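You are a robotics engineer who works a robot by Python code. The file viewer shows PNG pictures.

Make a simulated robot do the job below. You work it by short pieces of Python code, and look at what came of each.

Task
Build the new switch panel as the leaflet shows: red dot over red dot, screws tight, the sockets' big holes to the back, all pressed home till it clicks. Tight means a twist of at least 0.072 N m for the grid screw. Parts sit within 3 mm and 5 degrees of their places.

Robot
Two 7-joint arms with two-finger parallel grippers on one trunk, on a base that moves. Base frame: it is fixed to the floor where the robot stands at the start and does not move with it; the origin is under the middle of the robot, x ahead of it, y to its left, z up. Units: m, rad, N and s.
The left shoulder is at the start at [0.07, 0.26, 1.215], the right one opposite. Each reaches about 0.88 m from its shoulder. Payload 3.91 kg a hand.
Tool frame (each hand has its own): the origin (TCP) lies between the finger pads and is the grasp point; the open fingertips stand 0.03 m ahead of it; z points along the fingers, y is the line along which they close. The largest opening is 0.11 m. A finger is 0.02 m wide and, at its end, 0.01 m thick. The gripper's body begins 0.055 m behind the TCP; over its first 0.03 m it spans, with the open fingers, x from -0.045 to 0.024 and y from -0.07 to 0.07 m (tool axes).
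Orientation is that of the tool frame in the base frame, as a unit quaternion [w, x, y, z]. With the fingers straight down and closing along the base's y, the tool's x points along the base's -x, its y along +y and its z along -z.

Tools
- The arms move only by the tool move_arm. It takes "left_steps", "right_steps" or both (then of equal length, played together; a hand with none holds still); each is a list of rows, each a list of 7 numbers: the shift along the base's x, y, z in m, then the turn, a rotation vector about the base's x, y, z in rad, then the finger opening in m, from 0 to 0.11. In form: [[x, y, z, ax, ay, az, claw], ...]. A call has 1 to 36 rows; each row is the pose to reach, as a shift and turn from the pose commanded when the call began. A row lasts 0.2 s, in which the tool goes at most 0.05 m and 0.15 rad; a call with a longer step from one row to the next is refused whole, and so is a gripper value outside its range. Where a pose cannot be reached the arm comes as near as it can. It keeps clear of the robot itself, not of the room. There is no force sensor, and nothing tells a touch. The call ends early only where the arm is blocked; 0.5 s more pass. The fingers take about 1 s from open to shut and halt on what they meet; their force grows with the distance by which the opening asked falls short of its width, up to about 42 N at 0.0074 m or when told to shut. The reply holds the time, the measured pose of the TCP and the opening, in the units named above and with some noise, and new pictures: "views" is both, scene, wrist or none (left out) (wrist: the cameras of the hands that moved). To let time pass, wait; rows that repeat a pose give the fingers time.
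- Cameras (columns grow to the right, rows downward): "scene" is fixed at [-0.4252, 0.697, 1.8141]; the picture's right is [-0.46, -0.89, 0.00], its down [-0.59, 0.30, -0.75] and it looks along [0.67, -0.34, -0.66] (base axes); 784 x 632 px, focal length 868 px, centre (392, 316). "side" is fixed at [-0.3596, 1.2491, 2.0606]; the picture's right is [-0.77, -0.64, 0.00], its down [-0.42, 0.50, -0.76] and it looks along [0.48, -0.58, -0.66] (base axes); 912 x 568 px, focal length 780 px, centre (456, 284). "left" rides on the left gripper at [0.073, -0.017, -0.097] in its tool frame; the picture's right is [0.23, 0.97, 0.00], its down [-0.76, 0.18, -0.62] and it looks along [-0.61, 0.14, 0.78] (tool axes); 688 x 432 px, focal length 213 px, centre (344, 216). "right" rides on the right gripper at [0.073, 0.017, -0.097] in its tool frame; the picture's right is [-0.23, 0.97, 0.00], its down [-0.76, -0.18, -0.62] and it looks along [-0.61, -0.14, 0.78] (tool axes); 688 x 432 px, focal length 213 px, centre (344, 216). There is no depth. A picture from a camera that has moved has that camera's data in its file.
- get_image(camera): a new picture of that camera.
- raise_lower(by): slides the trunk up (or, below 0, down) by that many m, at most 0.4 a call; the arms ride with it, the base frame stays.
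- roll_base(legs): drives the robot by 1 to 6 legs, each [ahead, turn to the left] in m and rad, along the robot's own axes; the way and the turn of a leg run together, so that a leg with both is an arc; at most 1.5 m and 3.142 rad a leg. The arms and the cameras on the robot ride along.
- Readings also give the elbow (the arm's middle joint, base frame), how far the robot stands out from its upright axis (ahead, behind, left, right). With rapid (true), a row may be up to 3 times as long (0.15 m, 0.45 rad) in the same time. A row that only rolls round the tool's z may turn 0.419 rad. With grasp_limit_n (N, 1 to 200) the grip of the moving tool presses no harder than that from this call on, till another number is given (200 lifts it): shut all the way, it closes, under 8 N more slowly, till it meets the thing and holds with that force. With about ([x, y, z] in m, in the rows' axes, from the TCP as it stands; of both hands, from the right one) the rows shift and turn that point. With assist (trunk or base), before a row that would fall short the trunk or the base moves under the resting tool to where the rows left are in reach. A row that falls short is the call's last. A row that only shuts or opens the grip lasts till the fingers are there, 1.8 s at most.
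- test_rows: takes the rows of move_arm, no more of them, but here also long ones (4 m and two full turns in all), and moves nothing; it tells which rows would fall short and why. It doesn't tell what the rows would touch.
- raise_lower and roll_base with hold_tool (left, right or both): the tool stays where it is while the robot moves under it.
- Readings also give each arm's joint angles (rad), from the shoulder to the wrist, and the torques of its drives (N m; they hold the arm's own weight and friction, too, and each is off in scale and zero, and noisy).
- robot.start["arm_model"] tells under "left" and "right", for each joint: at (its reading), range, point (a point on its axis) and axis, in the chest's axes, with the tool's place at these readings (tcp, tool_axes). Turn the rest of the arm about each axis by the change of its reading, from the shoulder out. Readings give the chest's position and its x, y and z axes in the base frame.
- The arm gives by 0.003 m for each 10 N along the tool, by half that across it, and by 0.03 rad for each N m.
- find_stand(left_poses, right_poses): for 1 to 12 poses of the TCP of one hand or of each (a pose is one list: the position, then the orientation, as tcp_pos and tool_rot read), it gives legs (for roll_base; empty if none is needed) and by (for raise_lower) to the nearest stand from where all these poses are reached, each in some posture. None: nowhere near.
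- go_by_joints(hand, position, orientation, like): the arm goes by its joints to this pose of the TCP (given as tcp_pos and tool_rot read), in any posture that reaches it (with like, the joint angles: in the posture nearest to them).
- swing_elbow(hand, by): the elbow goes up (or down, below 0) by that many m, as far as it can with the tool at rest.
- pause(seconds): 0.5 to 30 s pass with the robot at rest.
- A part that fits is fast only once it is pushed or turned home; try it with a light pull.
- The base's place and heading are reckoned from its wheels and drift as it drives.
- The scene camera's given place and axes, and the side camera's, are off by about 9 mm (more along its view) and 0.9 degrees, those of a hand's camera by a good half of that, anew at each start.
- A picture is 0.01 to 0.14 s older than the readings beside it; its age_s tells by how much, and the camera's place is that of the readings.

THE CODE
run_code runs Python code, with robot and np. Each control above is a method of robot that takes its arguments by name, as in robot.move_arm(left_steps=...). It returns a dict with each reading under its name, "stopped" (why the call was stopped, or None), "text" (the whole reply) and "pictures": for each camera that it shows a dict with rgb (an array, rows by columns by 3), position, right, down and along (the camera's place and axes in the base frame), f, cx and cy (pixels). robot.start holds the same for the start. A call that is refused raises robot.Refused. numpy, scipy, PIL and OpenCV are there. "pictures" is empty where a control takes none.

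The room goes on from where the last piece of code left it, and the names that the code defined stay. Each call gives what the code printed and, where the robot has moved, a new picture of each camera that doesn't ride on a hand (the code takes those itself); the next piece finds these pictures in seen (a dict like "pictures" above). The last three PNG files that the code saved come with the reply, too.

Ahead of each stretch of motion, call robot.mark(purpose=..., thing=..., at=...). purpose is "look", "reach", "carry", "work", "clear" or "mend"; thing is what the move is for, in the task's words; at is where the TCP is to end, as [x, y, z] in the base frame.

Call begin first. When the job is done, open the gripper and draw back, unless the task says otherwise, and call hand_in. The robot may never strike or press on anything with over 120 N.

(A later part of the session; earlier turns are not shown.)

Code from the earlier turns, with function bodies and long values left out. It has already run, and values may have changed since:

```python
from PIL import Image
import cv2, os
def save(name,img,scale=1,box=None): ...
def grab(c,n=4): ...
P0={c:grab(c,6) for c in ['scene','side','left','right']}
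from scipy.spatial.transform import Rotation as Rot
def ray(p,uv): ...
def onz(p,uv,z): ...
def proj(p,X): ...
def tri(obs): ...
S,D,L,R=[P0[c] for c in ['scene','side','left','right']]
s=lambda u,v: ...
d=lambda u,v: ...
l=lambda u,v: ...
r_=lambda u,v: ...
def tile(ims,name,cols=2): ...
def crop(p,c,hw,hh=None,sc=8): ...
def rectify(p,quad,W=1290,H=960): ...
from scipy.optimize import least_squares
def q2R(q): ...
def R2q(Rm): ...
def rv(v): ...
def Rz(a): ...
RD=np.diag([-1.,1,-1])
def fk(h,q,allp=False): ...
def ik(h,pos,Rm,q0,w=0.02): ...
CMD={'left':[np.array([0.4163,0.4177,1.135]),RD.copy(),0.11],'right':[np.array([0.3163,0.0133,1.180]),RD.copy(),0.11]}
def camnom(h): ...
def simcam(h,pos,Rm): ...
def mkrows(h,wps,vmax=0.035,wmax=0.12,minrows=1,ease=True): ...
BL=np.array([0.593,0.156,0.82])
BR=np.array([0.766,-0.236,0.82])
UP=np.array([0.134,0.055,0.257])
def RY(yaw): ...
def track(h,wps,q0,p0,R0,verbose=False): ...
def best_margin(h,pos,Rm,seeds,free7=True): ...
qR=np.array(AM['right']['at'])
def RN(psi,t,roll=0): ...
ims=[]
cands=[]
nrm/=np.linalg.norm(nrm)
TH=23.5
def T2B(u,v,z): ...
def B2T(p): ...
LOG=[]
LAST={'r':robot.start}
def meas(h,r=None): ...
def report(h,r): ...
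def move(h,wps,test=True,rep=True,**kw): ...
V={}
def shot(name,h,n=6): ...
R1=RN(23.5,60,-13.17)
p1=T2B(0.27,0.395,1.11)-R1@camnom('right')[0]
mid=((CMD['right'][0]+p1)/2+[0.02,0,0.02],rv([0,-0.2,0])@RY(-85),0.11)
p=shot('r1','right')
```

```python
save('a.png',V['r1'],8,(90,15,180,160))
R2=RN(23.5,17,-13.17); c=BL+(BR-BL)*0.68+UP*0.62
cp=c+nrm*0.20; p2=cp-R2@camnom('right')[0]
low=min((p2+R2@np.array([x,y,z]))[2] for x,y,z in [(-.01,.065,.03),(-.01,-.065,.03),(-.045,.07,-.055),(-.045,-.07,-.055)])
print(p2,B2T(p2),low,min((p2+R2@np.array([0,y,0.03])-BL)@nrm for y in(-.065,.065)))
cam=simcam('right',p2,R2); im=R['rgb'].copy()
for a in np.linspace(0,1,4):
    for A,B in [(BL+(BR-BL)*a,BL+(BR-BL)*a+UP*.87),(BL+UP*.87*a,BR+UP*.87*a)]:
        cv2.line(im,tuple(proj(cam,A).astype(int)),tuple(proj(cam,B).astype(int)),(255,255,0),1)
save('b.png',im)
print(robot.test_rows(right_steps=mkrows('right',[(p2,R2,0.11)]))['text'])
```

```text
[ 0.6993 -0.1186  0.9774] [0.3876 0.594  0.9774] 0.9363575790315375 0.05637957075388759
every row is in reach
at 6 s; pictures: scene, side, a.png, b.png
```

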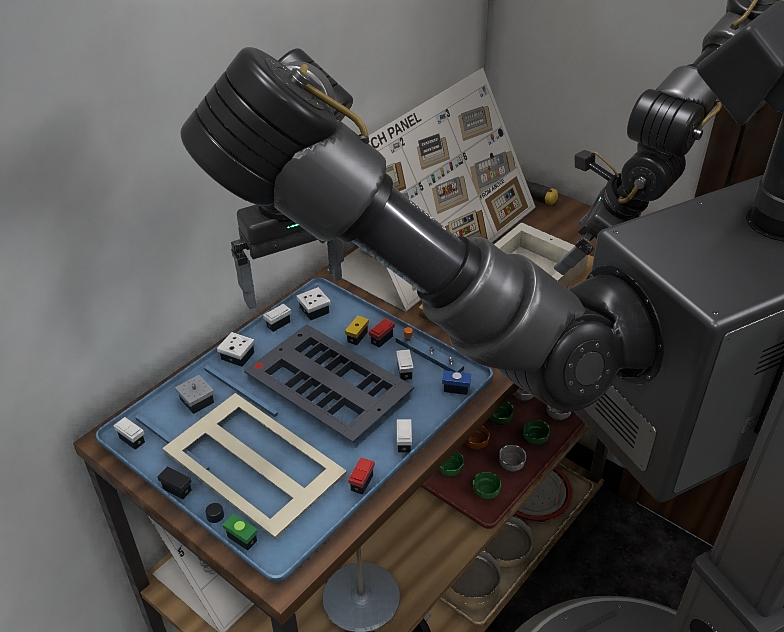

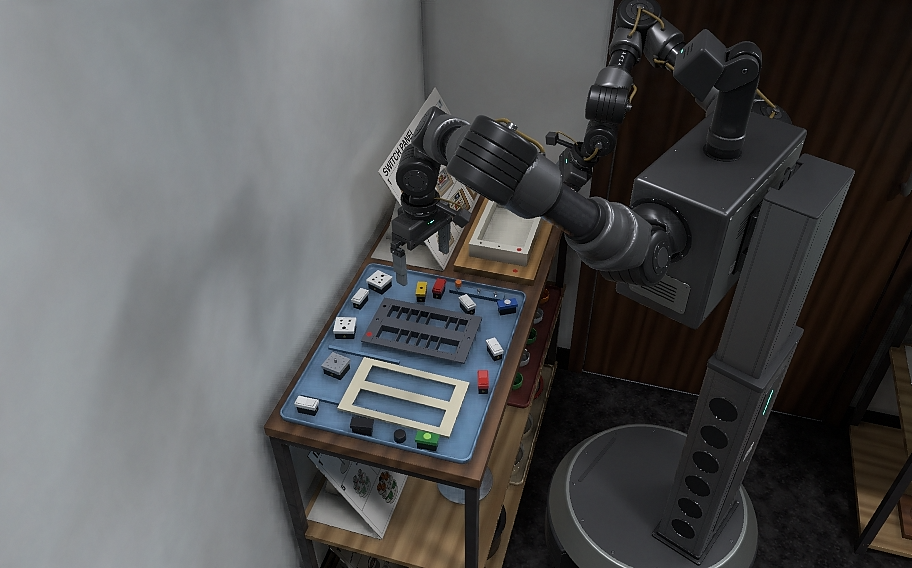

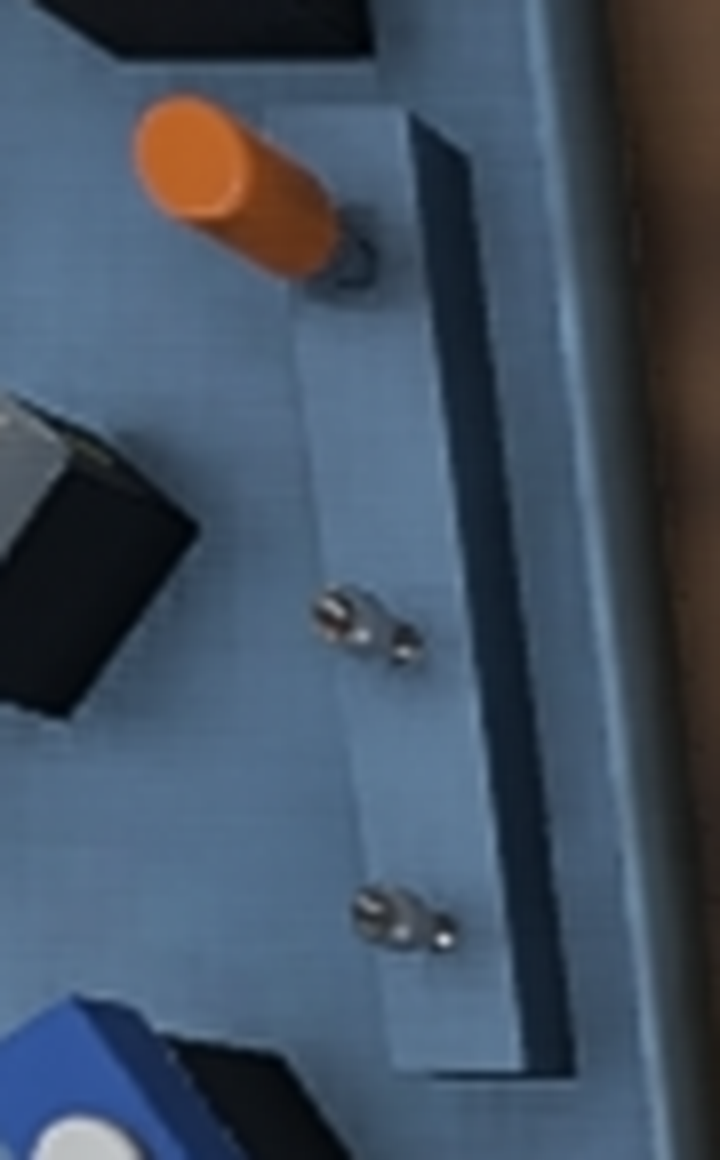

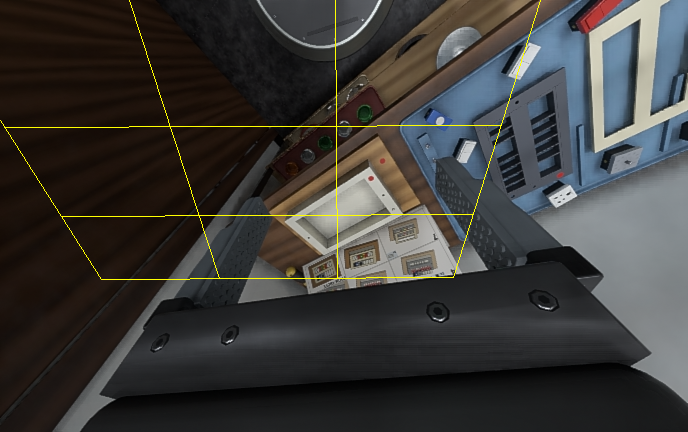

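```python
R2=RN(23.5,14.5,-13.17); c=BL+(BR-BL)*0.68+UP*0.66
cp=c+nrm*0.21; p2=cp-R2@camnom('right')[0]
print(p2,min((p2+R2@np.array([0,y,0.03])-BL)@nrm for y in(-.065,.065)),proj(simcam('right',p2,R2),BL+(BR-BL)*.8+UP*.87))
robot.mark(purpose='look',thing='leaflet',at=list(p2))
r=move('right',[(p2,R2,0.11)],vmax=0.03)
p=shot('r2','right',12); save('r.png',p,2.2)
```

```text
[ 0.7006 -0.1182  0.9958] 0.06387930576508051 [408.9629  36.1681]
right t 7.5 stop stopped in row 7 (right hand): the arm was blocked; the commanded pose is now the measured one pos [ 0.5836 -0.1048  0.9917] err mm [-117.    13.4   -4.1] rot err mrad [-153.9  347.5    4.4] grip 0.1098 q [1.66, 0.548, -1.887, 2.089, -0.71, -0.862, -0.988]
STOPPED time: 7.5
left_tcp_pos: [0.4157, 0.4179, 1.1343]
left_tool_rot: [-0.001, 0.0, 1.0, 0.0]
left_grip_width: 0.11
left_joint angles: [-0.34, 2.405, 0.339, 2.089, -1.018, 0.588, 2.553]
left_joint torques: [11.81, 10.25, 4.4, -2.89, -0.06, 0.04, -0.33]
left_elbow: [0.193, 0.5064, 1.4711]
right_tcp_pos: [0.5836, -0.1048, 0.9917]
right_tool_rot: [-0.041, 0.846, 0.283, 0.45]
right_grip_width: 0.1098
right_joint angles: [1.66, 0.548, -1.887, 2.089, -0.71, -0.862, -0.988]
right_joint torques: [23.13, 0.88, 8.18, 0.04, 0.95, -0.56, -0.03]
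right_elbow: [0.4073, -0.4295, 1.2314]
right joints allow a turn about the tool's z of: [4.189, -2.269]
trunk travel left (down, up): [-0.723, 0.217]
robot x, y, heading: [-0.001, 0.0058, -0.002]
stands out: [0.644, 0.284, 0.59, 0.504]
chest position: [-0.0001, 0.0002, 1.2129]
chest axes: [[1.0, -0.0002, 0.0004], [0.0002, 1.0, -0.0004], [-0.0004, 0.0004, 1.0]]
stopped in row 7 (right hand): the arm was blocked; the commanded pose is now the measured one
at 8 s; pictures: scene, side, r.png
```

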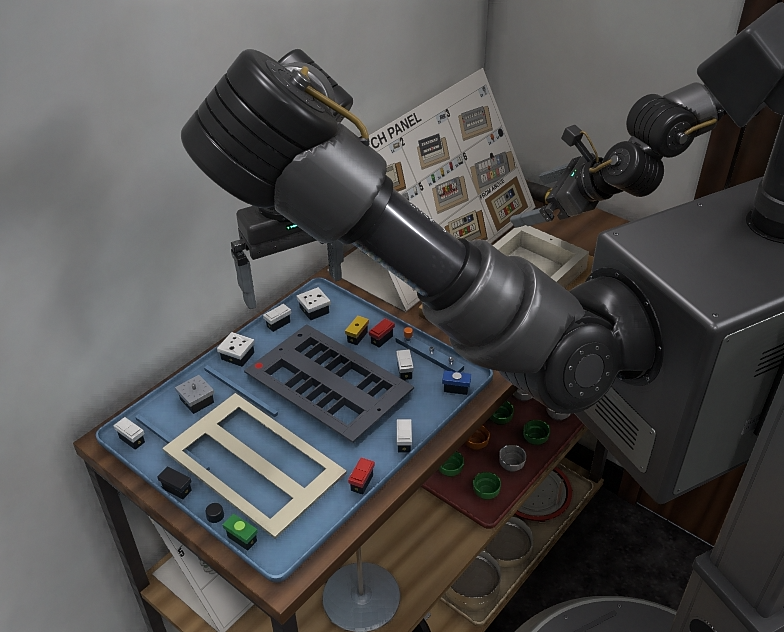

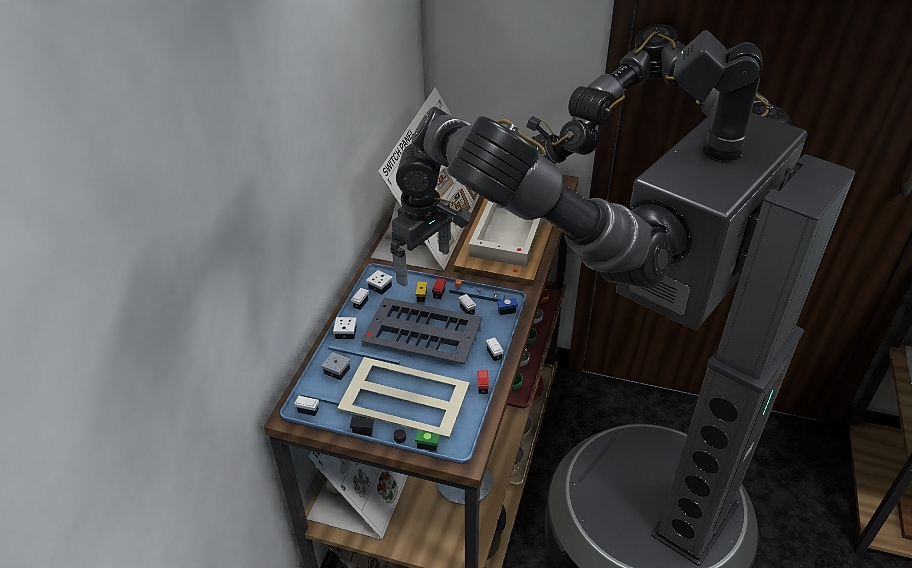

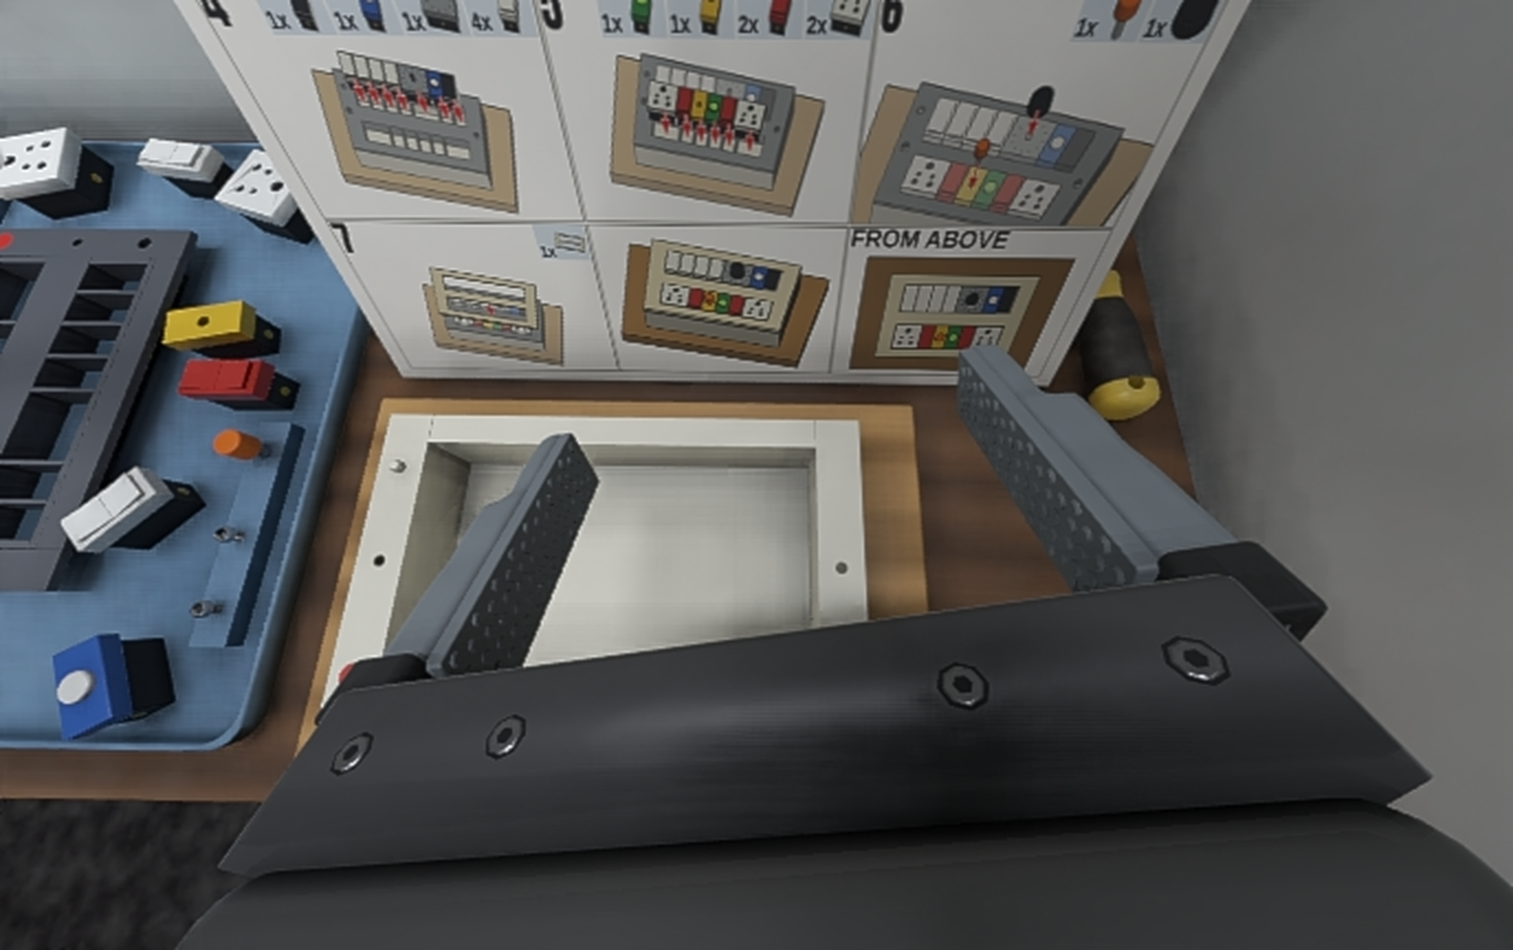

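```python
def resync(h):
    p,Rm=meas(h); CMD[h]=[p,Rm,CMD[h][2]]
resync('right'); V['r2']['cmd']=None
p=V['r2']
save('a.png',p,5,(270,0,570,180))
save('b.png',p,5,(80,0,380,180))
print('table right edge',[B2T(onz(V['r1'],uv,0.82)) for uv in [(594,212),(630,5)]],[B2T(onz(V['r2'],(u/2.2,v/2.2),0.82)) for u,v in [(1197,515),(1137,250)]])
print('front edge',[B2T(onz(V['r1'],uv,0.82)) for uv in [(10,210),(590,212)]])
print('elbow',B2T(LAST['r']['right_elbow']))
S1=grab('scene',16)
save('c.png',S1,8,(400,70,530,190))
```

```text
table right edge [array([0.6131, 0.3573, 0.82  ]), array([0.6123, 0.6076, 0.82  ])] [array([0.6057, 0.5147, 0.82  ]), array([0.6093, 0.7139, 0.82  ])]
front edge [array([-0.1908,  0.3614,  0.82  ]), array([0.6076, 0.3573, 0.82  ])]
elbow [0.5563 0.2023 1.2314]
at 8 s; pictures: a.png, b.png, c.png
```

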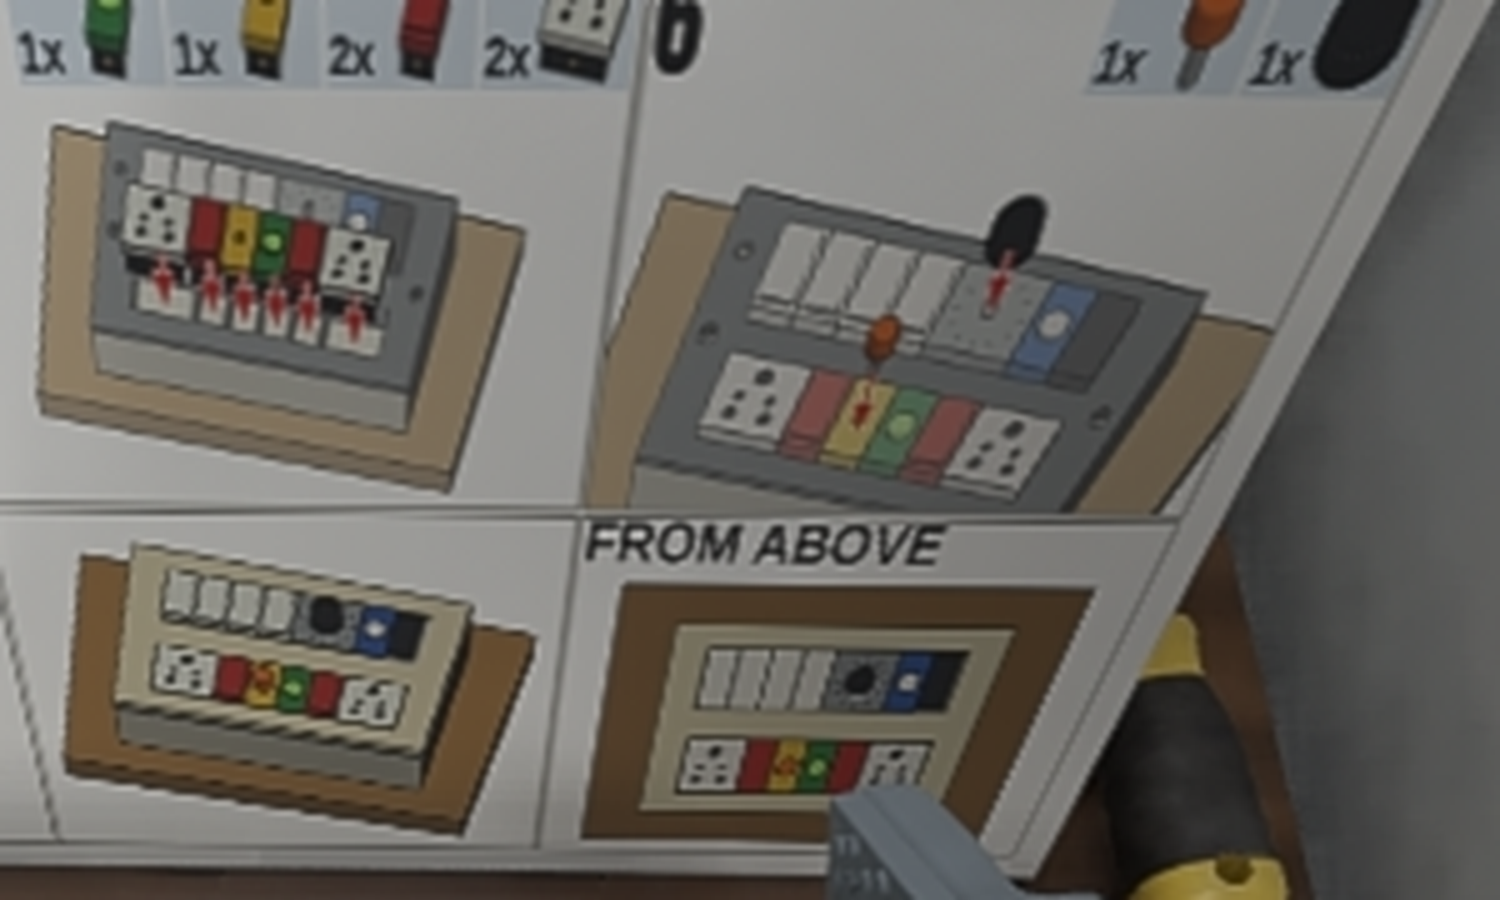

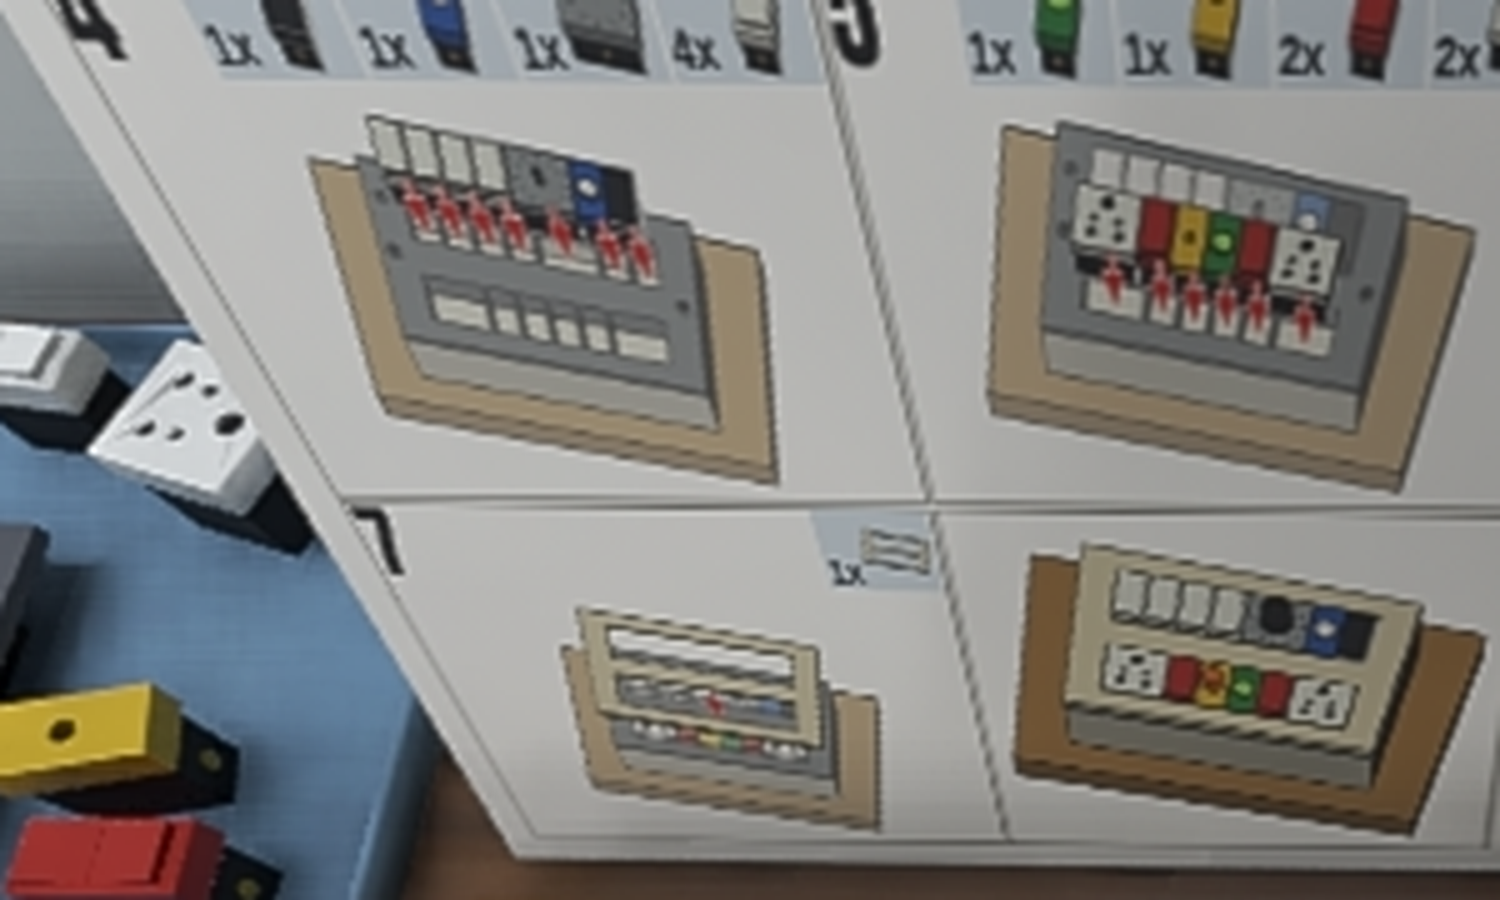

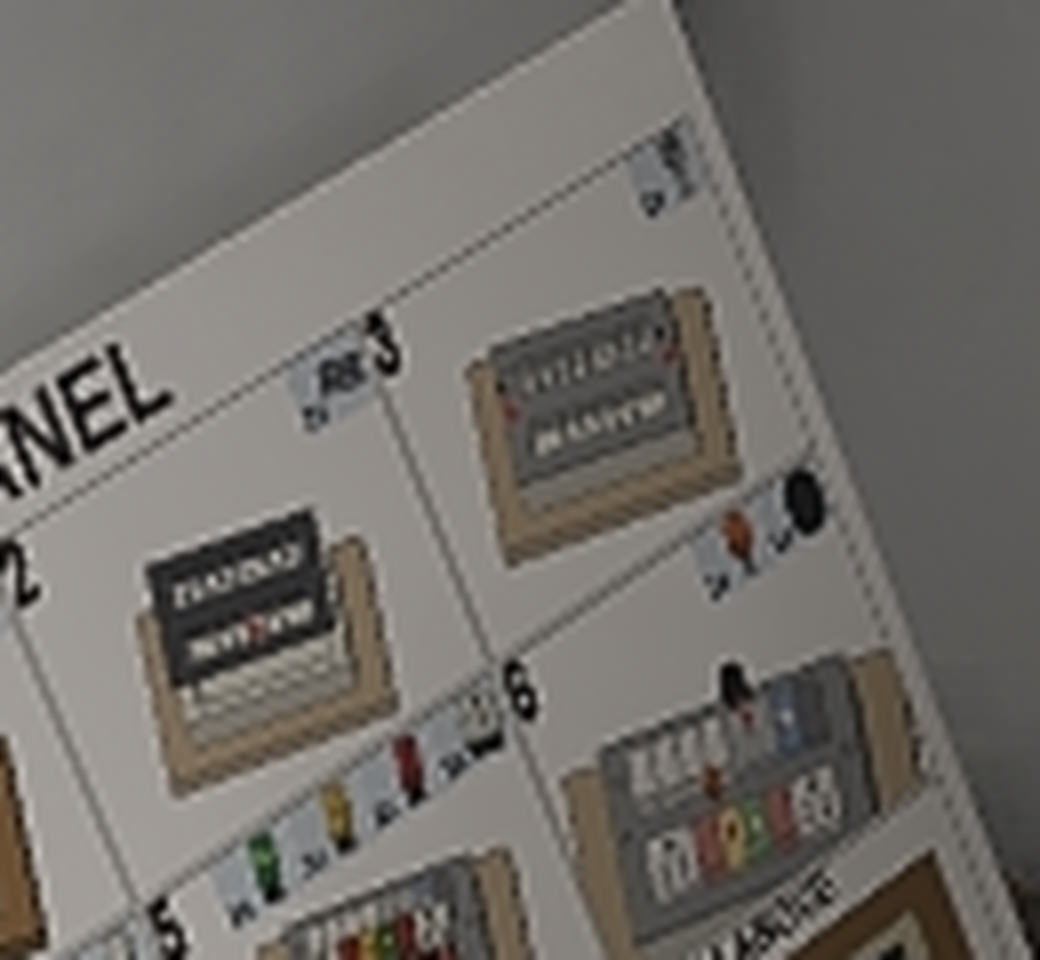

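```python
def toolfromcam(p):
    t,Rc=camnom(p['cam']); Rw=np.array([p['right'],p['down'],p['along']]).T
    Rw=Rot.from_matrix(Rw).as_matrix()
    Rt=Rw@Rc.T; return p['position']-Rt@t,Rt
for k in ['left0','right0','r1','r2']:
    p=V[k]; a,Ra=toolfromcam(p); m,Rm=p['meas']
    print(k,a,'meas-cam',(m-a)*1e3,Rot.from_matrix(Rm@Ra.T).as_rotvec()*1e3, 'cmd-cam', None if p['cmd'] is None else ((p['cmd'][0]-a)*1e3,Rot.from_matrix(p['cmd'][1]@Ra.T).as_rotvec()*1e3))
    T,Rt=fk(p['cam'],p['q']); print('    fk-cam',(T-a)*1e3,Rot.from_matrix(Rt@Ra.T).as_rotvec()*1e3)
print(LOG[0][2]['chest position'],LOG[0][2]['chest axes'])
def gridcrop(p,c,hw=24,sc=10,marks=(),hh=None,lab=None,gain=1):
    hh=hh or hw
    x0,y0=int(round(c[0]))-hw,int(round(c[1]))-hh
    im=np.array(Image.fromarray(p['rgb']).crop((x0,y0,x0+2*hw,y0+2*hh)).resize((2*hw*sc,2*hh*sc),Image.BICUBIC))
    if gain!=1: im=(255*(im/255.)**(1/gain)).astype(np.uint8)
    im=np.ascontiguousarray(im)
    for x in range((x0//10+1)*10,x0+2*hw,10):
        cv2.line(im,((x-x0)*sc,0),((x-x0)*sc,8),(255,255,0),1);cv2.putText(im,str(x),((x-x0)*sc+2,18),0,0.35,(255,255,0),1)
    for y in range((y0//10+1)*10,y0+2*hh,10):
        cv2.line(im,(0,(y-y0)*sc),(8,(y-y0)*sc),(255,255,0),1);cv2.putText(im,str(y),(9,(y-y0)*sc+4),0,0.35,(255,255,0),1)
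    for m in marks:
        cv2.drawMarker(im,(int((m[0]-x0)*sc),int((m[1]-y0)*sc)),(0,255,0),cv2.MARKER_CROSS,9,1)
    if lab: cv2.putText(im,lab,(30,2*hh*sc-6),0,0.5,(0,255,255),1)
    return im
tile([gridcrop(L,(250,180),40,8),gridcrop(L,(432,215),40,8),gridcrop(V['r1'],(250,215),40,8),gridcrop(V['r1'],(450,180),40,8)],'a.png')
```

```text
left0 [0.4176 0.4187 1.1351] meas-cam [-1.6185 -0.8548 -1.0051] [-0.8729  1.8653  0.2474] cmd-cam (array([-1.3185, -0.9548, -0.1051]), array([-0.8732, -0.1347,  0.2465]))
    fk-cam [-1.2212 -1.4652 -0.3434] [-1.351  -0.0334 -0.88  ]
right0 [0.3162 0.0142 1.18  ] meas-cam [ 0.8929 -0.2874 -0.5891] [-2.3281 -0.0714 -1.2278] cmd-cam (array([ 0.0929, -0.8874,  0.0109]), array([-0.328 , -0.0725,  0.7721]))
    fk-cam [-0.1951 -1.1718  0.0239] [-1.0519  0.4037  0.3263]
r1 [ 0.4559 -0.0953  0.9897] meas-cam [-0.84   -1.0352 -1.8299] [-0.4682  1.5684 -2.4224] cmd-cam (array([-1.1264, -1.3957, -1.2344]), array([ 0.2539, -2.1509,  1.7237]))
    fk-cam [-0.7556 -0.836   0.0904] [-0.8677  1.1635 -0.8641]
r2 [ 0.5835 -0.1038  0.9934] meas-cam [ 0.1067 -0.9571 -1.7136] [ 0.0933  2.2026 -0.4184] cmd-cam None
    fk-cam [ 0.8629 -1.9015  1.4364] [ 0.8442  0.2468 -1.0451]
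[0.0006, -0.0005, 1.2142] [[1.0, 0.0, -0.0002], [0.0, 1.0, 0.0], [0.0002, 0.0, 1.0]]
at 8 s; pictures: a.png
```

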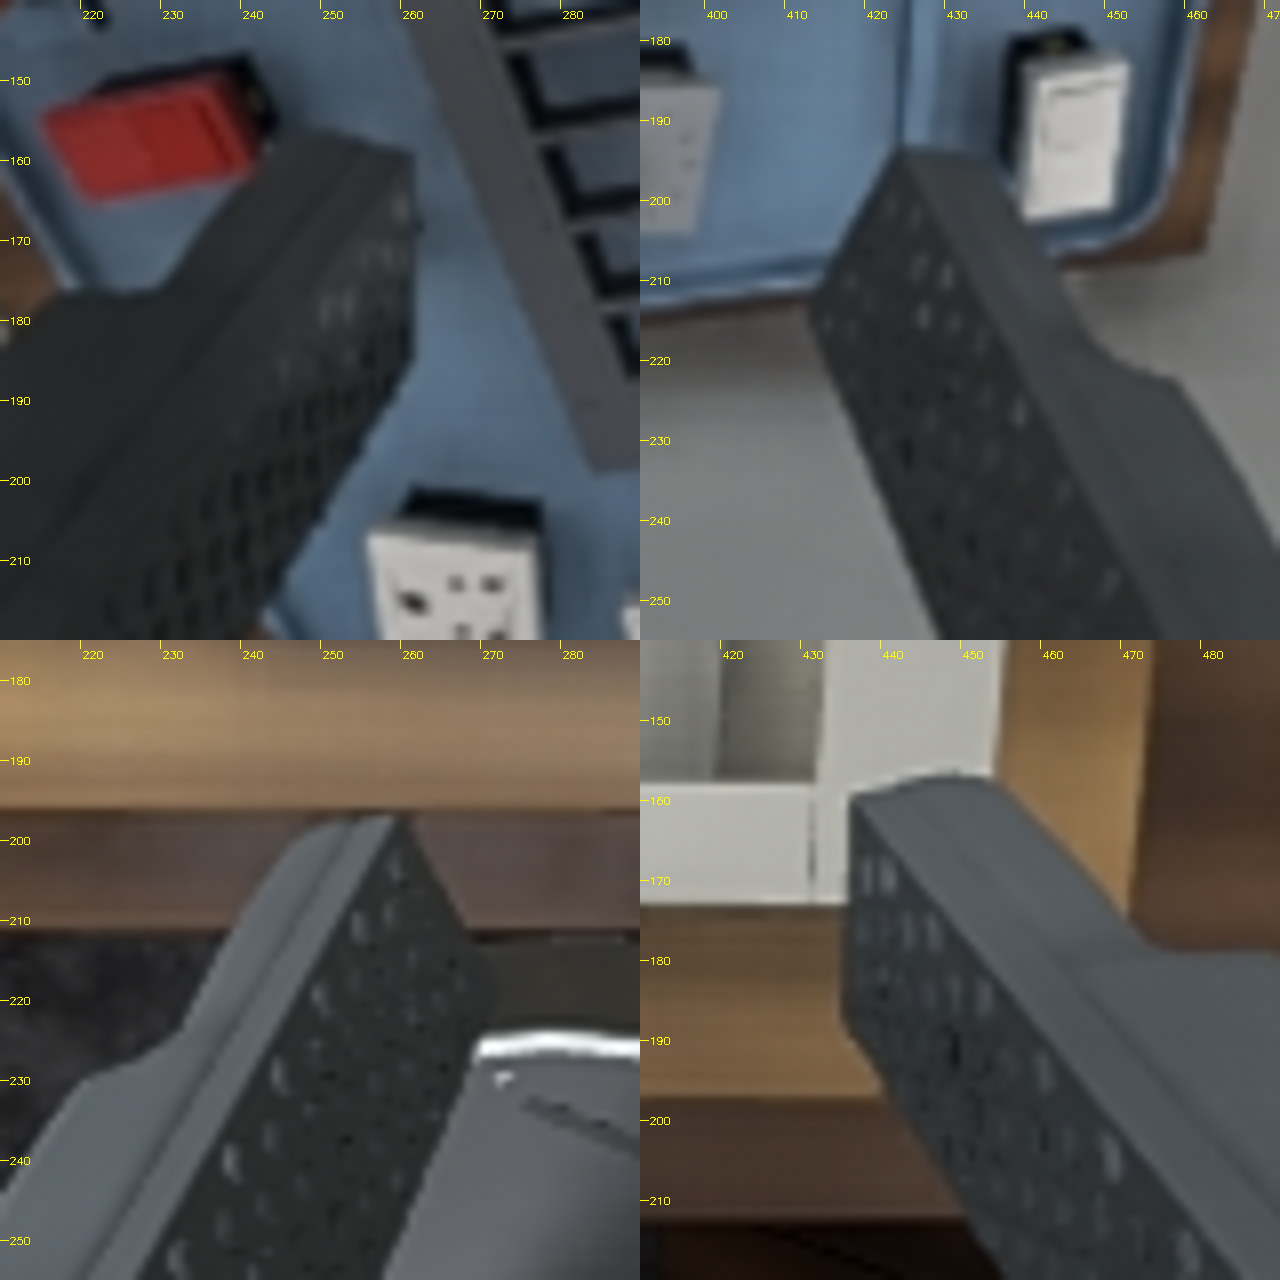

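```python
from scipy import ndimage as ndi
def blob(p,uv,rad=5,kind='dark'):
    im=p['rgb'].astype(float)
    if kind=='red': g=im[...,0]-(im[...,1]+im[...,2])/2
    elif kind=='dark': g=-im.mean(2)
    elif kind=='lime': g=im[...,0]+im[...,1]*0.3
    else: g=im.mean(2)
    u,v=uv
    for it in range(3):
        x0,y0=int(u)-rad,int(v)-rad
        w=g[y0:y0+2*rad+1,x0:x0+2*rad+1]
        yy,xx=np.mgrid[0:2*rad+1,0:2*rad+1]
        rr=np.hypot(xx+x0+.5-u,yy+y0+.5-v)
        bg=np.median(w[(rr>rad-1.2)&(rr<rad+.5)]); mx=w[rr<rad-.5].max()
        ww=np.clip((w-bg)/(mx-bg+1e-9)-0.25,0,0.5)*(rr<rad)
        u,v=(ww*(xx+x0+.5)).sum()/ww.sum(),(ww*(yy+y0+.5)).sum()/ww.sum()
    return np.array([u,v])
def corner(p,uv,w=3):
    g=cv2.cvtColor(p['rgb'],cv2.COLOR_RGB2GRAY).astype(np.float32)
    c=cv2.cornerSubPix(g,np.float32([[[uv[0]-.5,uv[1]-.5]]]),(w,w),(-1,-1),(3,40,0.001))
    return c[0,0]+.5
OBS={}
def ob(name,view,uv,kind=None,rad=5):
    uv=np.array(uv,float)
    if kind=='c': uv=corner(V[view],uv,rad)
    elif kind: uv=blob(V[view],uv,rad,kind)
    OBS[(name,view)]=uv
sS=lambda u,v:(70+u/3.2,260+v/3.2); sD=lambda u,v:(260+u/4,170+v/4); h2=lambda u,v:(u/2,v/2); h22=lambda u,v:(u/2.2,v/2.2)
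ob('gdot','scene0',sS(604,338),'red',6);ob('gdot','side0',sD(437,657),'red',5);ob('gdot','left0',h2(675,375),'red',6);ob('gdot','right0',h2(1120,351),'red',6)
ob('bdot','side0',sD(1037,318),'red',4);ob('bdot','left0',h2(133,154),'red',8);ob('bdot','right0',h2(742,357),'red',5);ob('bdot','r1',h2(452,296),'red',8)
ob('wdot','side0',sD(1021,404),'red',4);ob('wdot','left0',h2(223,139),'red',8);ob('wdot','right0',h2(765,322),'red',5)
ob('ghN','scene0',sS(988,479),'dark',4);ob('ghN','side0',sD(835,672),'dark',3);ob('ghN','left0',h2(558,143),'dark',5);ob('ghN','right0',h2(1034,205),'dark',5)
ob('ghF','scene0',sS(674,287),'dark',4);ob('ghF','side0',sD(469,597),'dark',3);ob('ghF','left0',h2(629,381),'dark',3);ob('ghF','right0',h2(1070,373),'dark',3);ob('ghF','r2',h22(77,242),'dark',5)
ob('ghP','scene0',sS(735,240),'dark',4);ob('ghP','side0',sD(497,544),'dark',4);ob('ghP','left0',h2(589,387),'dark',4);ob('ghP','r2',h22(145,242),'dark',5)
ob('blue','scene0',sS(1238,371),'red',1) if 0 else None
for v,uv,rad in [('scene0',sS(1238,371),6),('side0',sD(990,527),5),('left0',h2(351,84),10),('right0',h2(880,242),7),('r1',h2(202,323),10),('r2',h22(74,686),13)]: ob('blue',v,uv,'lime',rad)
for v,uv,rad in [('scene0',sS(543,850),8),('side0',sD(669,1064),6),('left0',h2(965,57),10)]: ob('green',v,uv,'lime',rad)
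for v,uv,rad in [('side0',sD(956,305),3),('left0',h2(197,231),5),('right0',h2(767,390),3),('r1',h2(444,187),6),('r2',h22(379,560),5)]: ob('hL',v,uv,'dark',rad)
for v,uv,rad in [('scene0',(340+844/4,50+758/4),3),('right0',h2(618,476),3),('r1',h2(895,188),6),('r2',h22(841,568),5)]: ob('hR',v,uv,'dark',rad)
for v,uv,rad in [('scene0',sS(918,207),4),('side0',sD(646,471),3),('r2',h22(203,322),5)]: ob('yel',v,uv,'dark',rad)
for v,uv in [('r1',h2(408,13)),('r2',h22(389,415)),('side0',sD(836,295)),('left0',h2(279,320)),('right0',h2(806,427))]: ob('bBL',v,uv,'c',3)
for v,uv in [('r1',h2(933,15)),('r2',h22(860,421)),('scene0',(340+724/4,50+690/4)),('left0',h2(56,359))]: ob('bBR',v,uv,'c',3)
for v,uv in [('r1',h2(434,343)),('left0',h2(115,110)),('side0',sD(1074,333))]: ob('bFL',v,uv,'c',3)
for v,uv in [('scene0',(340+996/4,50+806/4)),('right0',h2(570,438))]: ob('bFR',v,uv,'c',3)
for n,lst in {'c1':[('scene0',sS(529,425)),('side0',sD(417,749)),('left0',h2(735,352)),('right0',h2(1190,305))],
 'c2':[('scene0',sS(884,677)),('side0',sD(837,852)),('left0',h2(698,50))],
 'c3':[('scene0',sS(657,884)),('side0',sD(756,1067)),('left0',h2(912,2))][:2],
 'c4':[('scene0',sS(297,603)),('side0',sD(311,950)),('left0',h2(882,330))],
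 'g1':[('scene0',sS(758,205)),('side0',sD(494,513)),('left0',h2(568,397)),('r2',h22(194,230))],
 'g2':[('scene0',sS(1102,407)),('side0',sD(888,591)),('left0',h2(465,145)),('right0',h2(946,243)),('r1',h2(124,244)),('r2',h22(48,590))],
 'g3':[('scene0',sS(905,577)),('side0',sD(818,768)),('left0',h2(651,104)),('right0',h2(1129,135))],
 'g4':[('scene0',sS(558,354)),('side0',sD(406,683)),('left0',h2(696,381))]}.items():
    for v,uv in lst: ob(n,v,uv,'c' if n[0]=='c' else None,3)
ims=[gridcrop(V[v],uv,10,7,[uv],lab=n+' '+v[:2]+v[-1]) for (n,v),uv in OBS.items()]
tile(ims,'a.png',10)
```

```text
at 8 s; pictures: a.png
```

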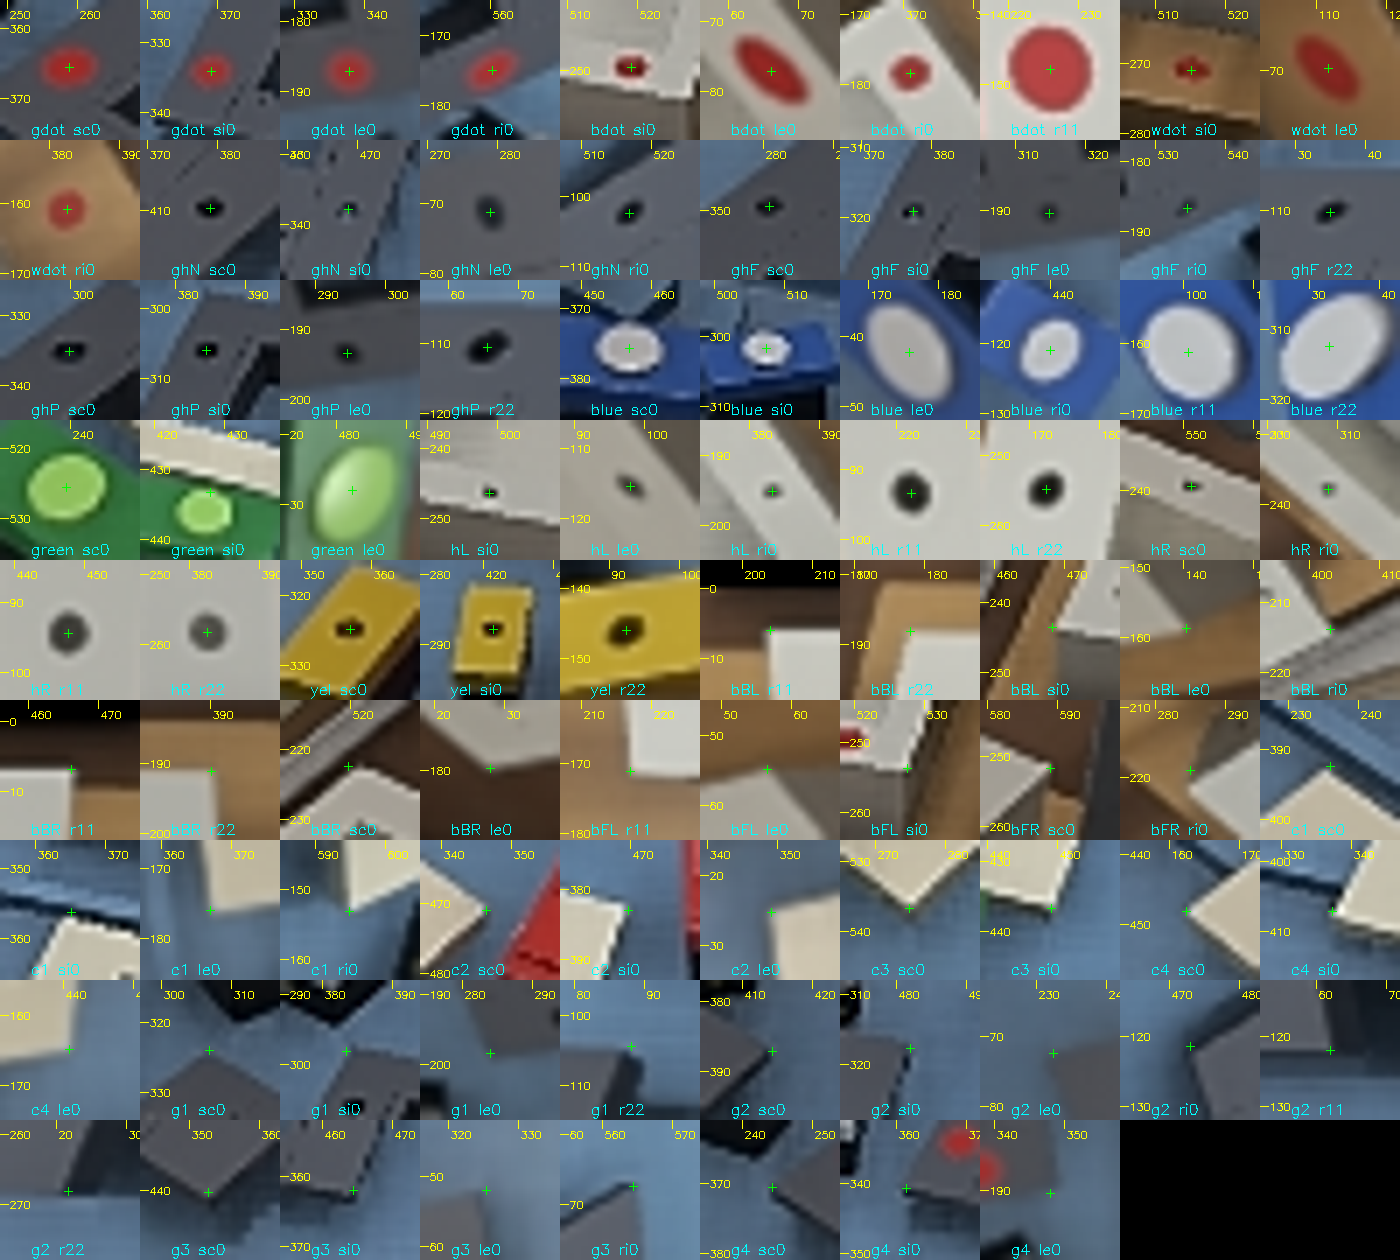

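```python
OBS[('green','side0')]=np.array([427.3,436.0]); OBS.pop(('bFR','right0')); OBS.pop(('bFL','left0')); OBS.pop(('g1','r2'))
def toolpose(p):
    a,Ra=toolfromcam(p)
    return (a+p['meas'][0])/2,Ra
def mkcam(p,pos,Rw): return dict(position=pos,right=Rw[:,0],down=Rw[:,1],along=Rw[:,2],f=p['f'],cx=p['cx'],cy=p['cy'],rgb=p['rgb'])
MOUNT={c:np.zeros(6) for c in ['left','right','scene','side']}
def camof(p,mount=None,dv=np.zeros(6)):
    m=MOUNT[p['cam']] if mount is None else mount
    if p['cam'] in('left','right'):
        if 'tp' not in p: p['tp']=toolpose(p)
        a,Ra=p['tp']; a=a+dv[:3]; Ra=rv(dv[3:])@Ra
        t,Rc=camnom(p['cam']); return mkcam(p,a+Ra@(t+m[:3]),Ra@rv(m[3:])@Rc)
    Rw=Rot.from_matrix(np.array([p['right'],p['down'],p['along']]).T).as_matrix()
    return mkcam(p,p['position']+m[:3],rv(m[3:])@Rw)
def ba(OBS,verbose=True,planes=[]):
    names=sorted({n for n,v in OBS}); views=sorted({v for n,v in OBS}); cams=list(MOUNT)
    hv=[v for v in views if V[v]['cam'] in('left','right')]
    X0=[tri([(camof(V[v]),uv) for (n2,v),uv in OBS.items() if n2==n])[0] for n in names]
    x0=np.r_[np.concatenate([MOUNT[c] for c in cams]),np.zeros(6*len(hv)),np.ravel(X0)]
    def un(x):
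        M={c:x[6*i:6*i+6] for i,c in enumerate(cams)}; dv={v:x[24+6*i:30+6*i] for i,v in enumerate(hv)}
        X=dict(zip(names,x[24+6*len(hv):].reshape(-1,3))); return M,dv,X
    def f(x):
        M,dv,X=un(x); C={v:camof(V[v],M[V[v]['cam']],dv.get(v,np.zeros(6))) for v in views}; r=[]
        for (n,v),uv in OBS.items():
            sg=0.6 if (n[0] in 'cg' and n[1].isdigit()) or n[:2] in('bB','bF') or n in('blue','green') else 0.2
            r+=list((proj(C[v],X[n])-uv)/sg)
        for c in cams:
            k=1 if c in('scene','side') else .55
            r+=list(M[c][:3]/(.007*k))+list(M[c][3:]/(.011*k))
        for v in hv: r+=list(dv[v][:3]/.0006)+list(dv[v][3:]/.0012)
        for pl in planes:
            z=np.array([X[n][2] for n in pl]); r+=list((z-z.mean())/.0002)
        return np.array(r)
    res=least_squares(f,x0,loss='soft_l1',x_scale=0.001)
    M,dv,X=un(res.x); cov=np.linalg.inv(res.jac.T@res.jac); sd=np.sqrt(np.diag(cov))
    if verbose:
        for i,c in enumerate(cams): print(c,M[c]*1e3,'sd',np.round(sd[6*i:6*i+6]*1e3,1))
        for v in hv: print(v,np.round(dv[v]*1e3,2))
        print('rms',np.sqrt(np.mean(res.fun[:2*len(OBS)]**2)))
        for k,e in zip(OBS,res.fun[:2*len(OBS)].reshape(-1,2)):
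            if np.abs(e).max()>2.5: print(k,e)
    return M,dv,X
M,dv,X=ba(OBS,planes=[['bdot','hL','hR','bBL','bBR','bFL'],['gdot','ghN','ghF','ghP','g1','g2','g3','g4']]) if OBS.pop(('bFR','scene0'),1) is not None else 0
for n in X: print(n,X[n],B2T(X[n]))
```

```text
left [ 2.8137 -2.1603 -0.4374  3.1733  2.4059  0.5997] sd [1.8 1.8 2.1 2.7 3.7 2.7]
right [-1.2529 -0.7861 10.0577  3.6949  1.4119  2.5889] sd [1.  0.8 2.  1.7 2.1 2.6]
scene [ -3.6944   3.8297  10.3254   3.8959 -11.472   -3.7722] sd [3.8 3.6 4.7 2.1 2.9 2.6]
side [-0.3054 -3.1609 -5.2914  9.3942 -2.39   -2.4704] sd [4.9 5.2 6.  2.9 3.  2.6]
left0 [-0.06 -0.05  0.01 -0.09  0.07 -0.01]
r1 [-0.02 -0.13 -0.04 -0.04 -0.01 -0.22]
r2 [ 0.07  0.18 -0.   -0.14  0.22 -0.02]
right0 [ 0.03 -0.    0.02 -0.25  0.35  0.05]
rms 0.5470036083289884
('g3', 'left0') [-2.67    0.6435]
bBL [0.5682 0.0912 0.8841] [0.1429 0.5574 0.8841]
bBR [ 0.6598 -0.1245  0.8841] [0.3773 0.5555 0.8841]
bFL [0.4345 0.0347 0.8842] [0.1415 0.4123 0.8842]
bdot [0.4595 0.0337 0.8843] [0.1524 0.4348 0.8843]
blue [0.3881 0.1737 0.857 ] [-0.0045  0.4252  0.857 ]
c1 [0.5306 0.4904 0.8417] [-0.2381  0.6821  0.8417]
c2 [0.3163 0.3999 0.8312] [-0.2406  0.4495  0.8312]
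c3 [0.2602 0.5329 0.8306] [-0.385   0.4511  0.8306]
c4 [0.4747 0.6249 0.8408] [-0.3838  0.6845  0.8408]
g1 [0.6249 0.3301 0.844 ] [-0.0535  0.7047  0.844 ]
g2 [0.4094 0.239  0.8439] [-0.0559  0.4708  0.8439]
g3 [0.3537 0.3714 0.8441] [-0.1995  0.4724  0.8441]
g4 [0.5692 0.4622 0.844 ] [-0.1969  0.7063  0.844 ]
gdot [0.5684 0.4381 0.844 ] [-0.1751  0.6959  0.844 ]
ghF [0.5873 0.3923 0.8441] [-0.1256  0.695   0.8441]
ghN [0.3915 0.3093 0.844 ] [-0.1275  0.4824  0.844 ]
ghP [0.6048 0.351  0.8441] [-0.0808  0.6946  0.8441]
green [0.2806 0.5724 0.8561] [-0.4131  0.4856  0.8561]
hL [0.5053 0.0531 0.884 ] [0.1528 0.4846 0.884 ]
hR [ 0.5887 -0.1433  0.8842] [0.3661 0.4827 0.8842]
wdot [0.4466 0.0641 0.8446] [0.1193 0.4351 0.8446]
yel [0.5735 0.2593 0.8541] [-0.0091  0.6293  0.8541]
at 8 s; pictures: none, as the robot has not moved
```

```python
for c in M: MOUNT[c]=M[c].copy()
for h,v in [('left','left0'),('right','r1')]:
    t,Rc=camnom(h); m=MOUNT[h]; cam=mkcam(V[v],t+m[:3],rv(m[3:])@Rc)
    print(h,[np.round(proj(cam,[x,y,0.03]),1) for y in(-.055,.055) for x in(.009,-.009)])
def ortho(cam,z,u0,u1,v0,v1,res=0.0005,ticks=0.05,gain=1):
    us=np.arange(u0,u1,res)+res/2; vs=np.arange(v1,v0,-res)-res/2
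    U,Vv=np.meshgrid(us,vs); Pts=np.stack([Vv,-U,np.full_like(U,z)],-1)@Rz(TH).T
    uv=proj(cam,Pts).astype(np.float32)-.5
    im=cv2.remap(cam['rgb'],uv[...,0],uv[...,1],cv2.INTER_CUBIC)
    if gain!=1: im=(255*(im/255.)**(1/gain)).astype(np.uint8)
    if ticks:
        for u in np.arange(np.ceil(u0/ticks)*ticks,u1,ticks):
            x=int(round((u-u0)/res)); cv2.line(im,(x,0),(x,10),(255,255,0),1); cv2.putText(im,'%.0f'%(u*1e3),(x+2,20),0,0.4,(255,255,0),1)
        for v in np.arange(np.ceil(v0/ticks)*ticks,v1,ticks):
            y=int(round((v1-v)/res)); cv2.line(im,(0,y),(10,y),(255,255,0),1); cv2.putText(im,'%.0f'%(v*1e3),(11,y+4),0,0.4,(255,255,0),1)
    return im
save('a.png',ortho(camof(V['scene0']),0.854,-0.48,0.10,0.35,0.83,0.0004))
save('b.png',ortho(camof(V['left0']),0.844,-0.22,-0.03,0.45,0.73,0.00025,0.01,1.5))
save('c.png',ortho(camof(V['r1']),0.884,0.10,0.42,0.38,0.58,0.00025,0.01))
```

```text
left [array([265.7, 161.5]), array([265.6, 185.6]), array([425.3, 195. ]), array([414.4, 214.5])]
right [array([261. , 197.1]), array([272.8, 217.9]), array([434.6, 161. ]), array([433.8, 187.1])]
at 8 s; pictures: a.png, b.png, c.png
```

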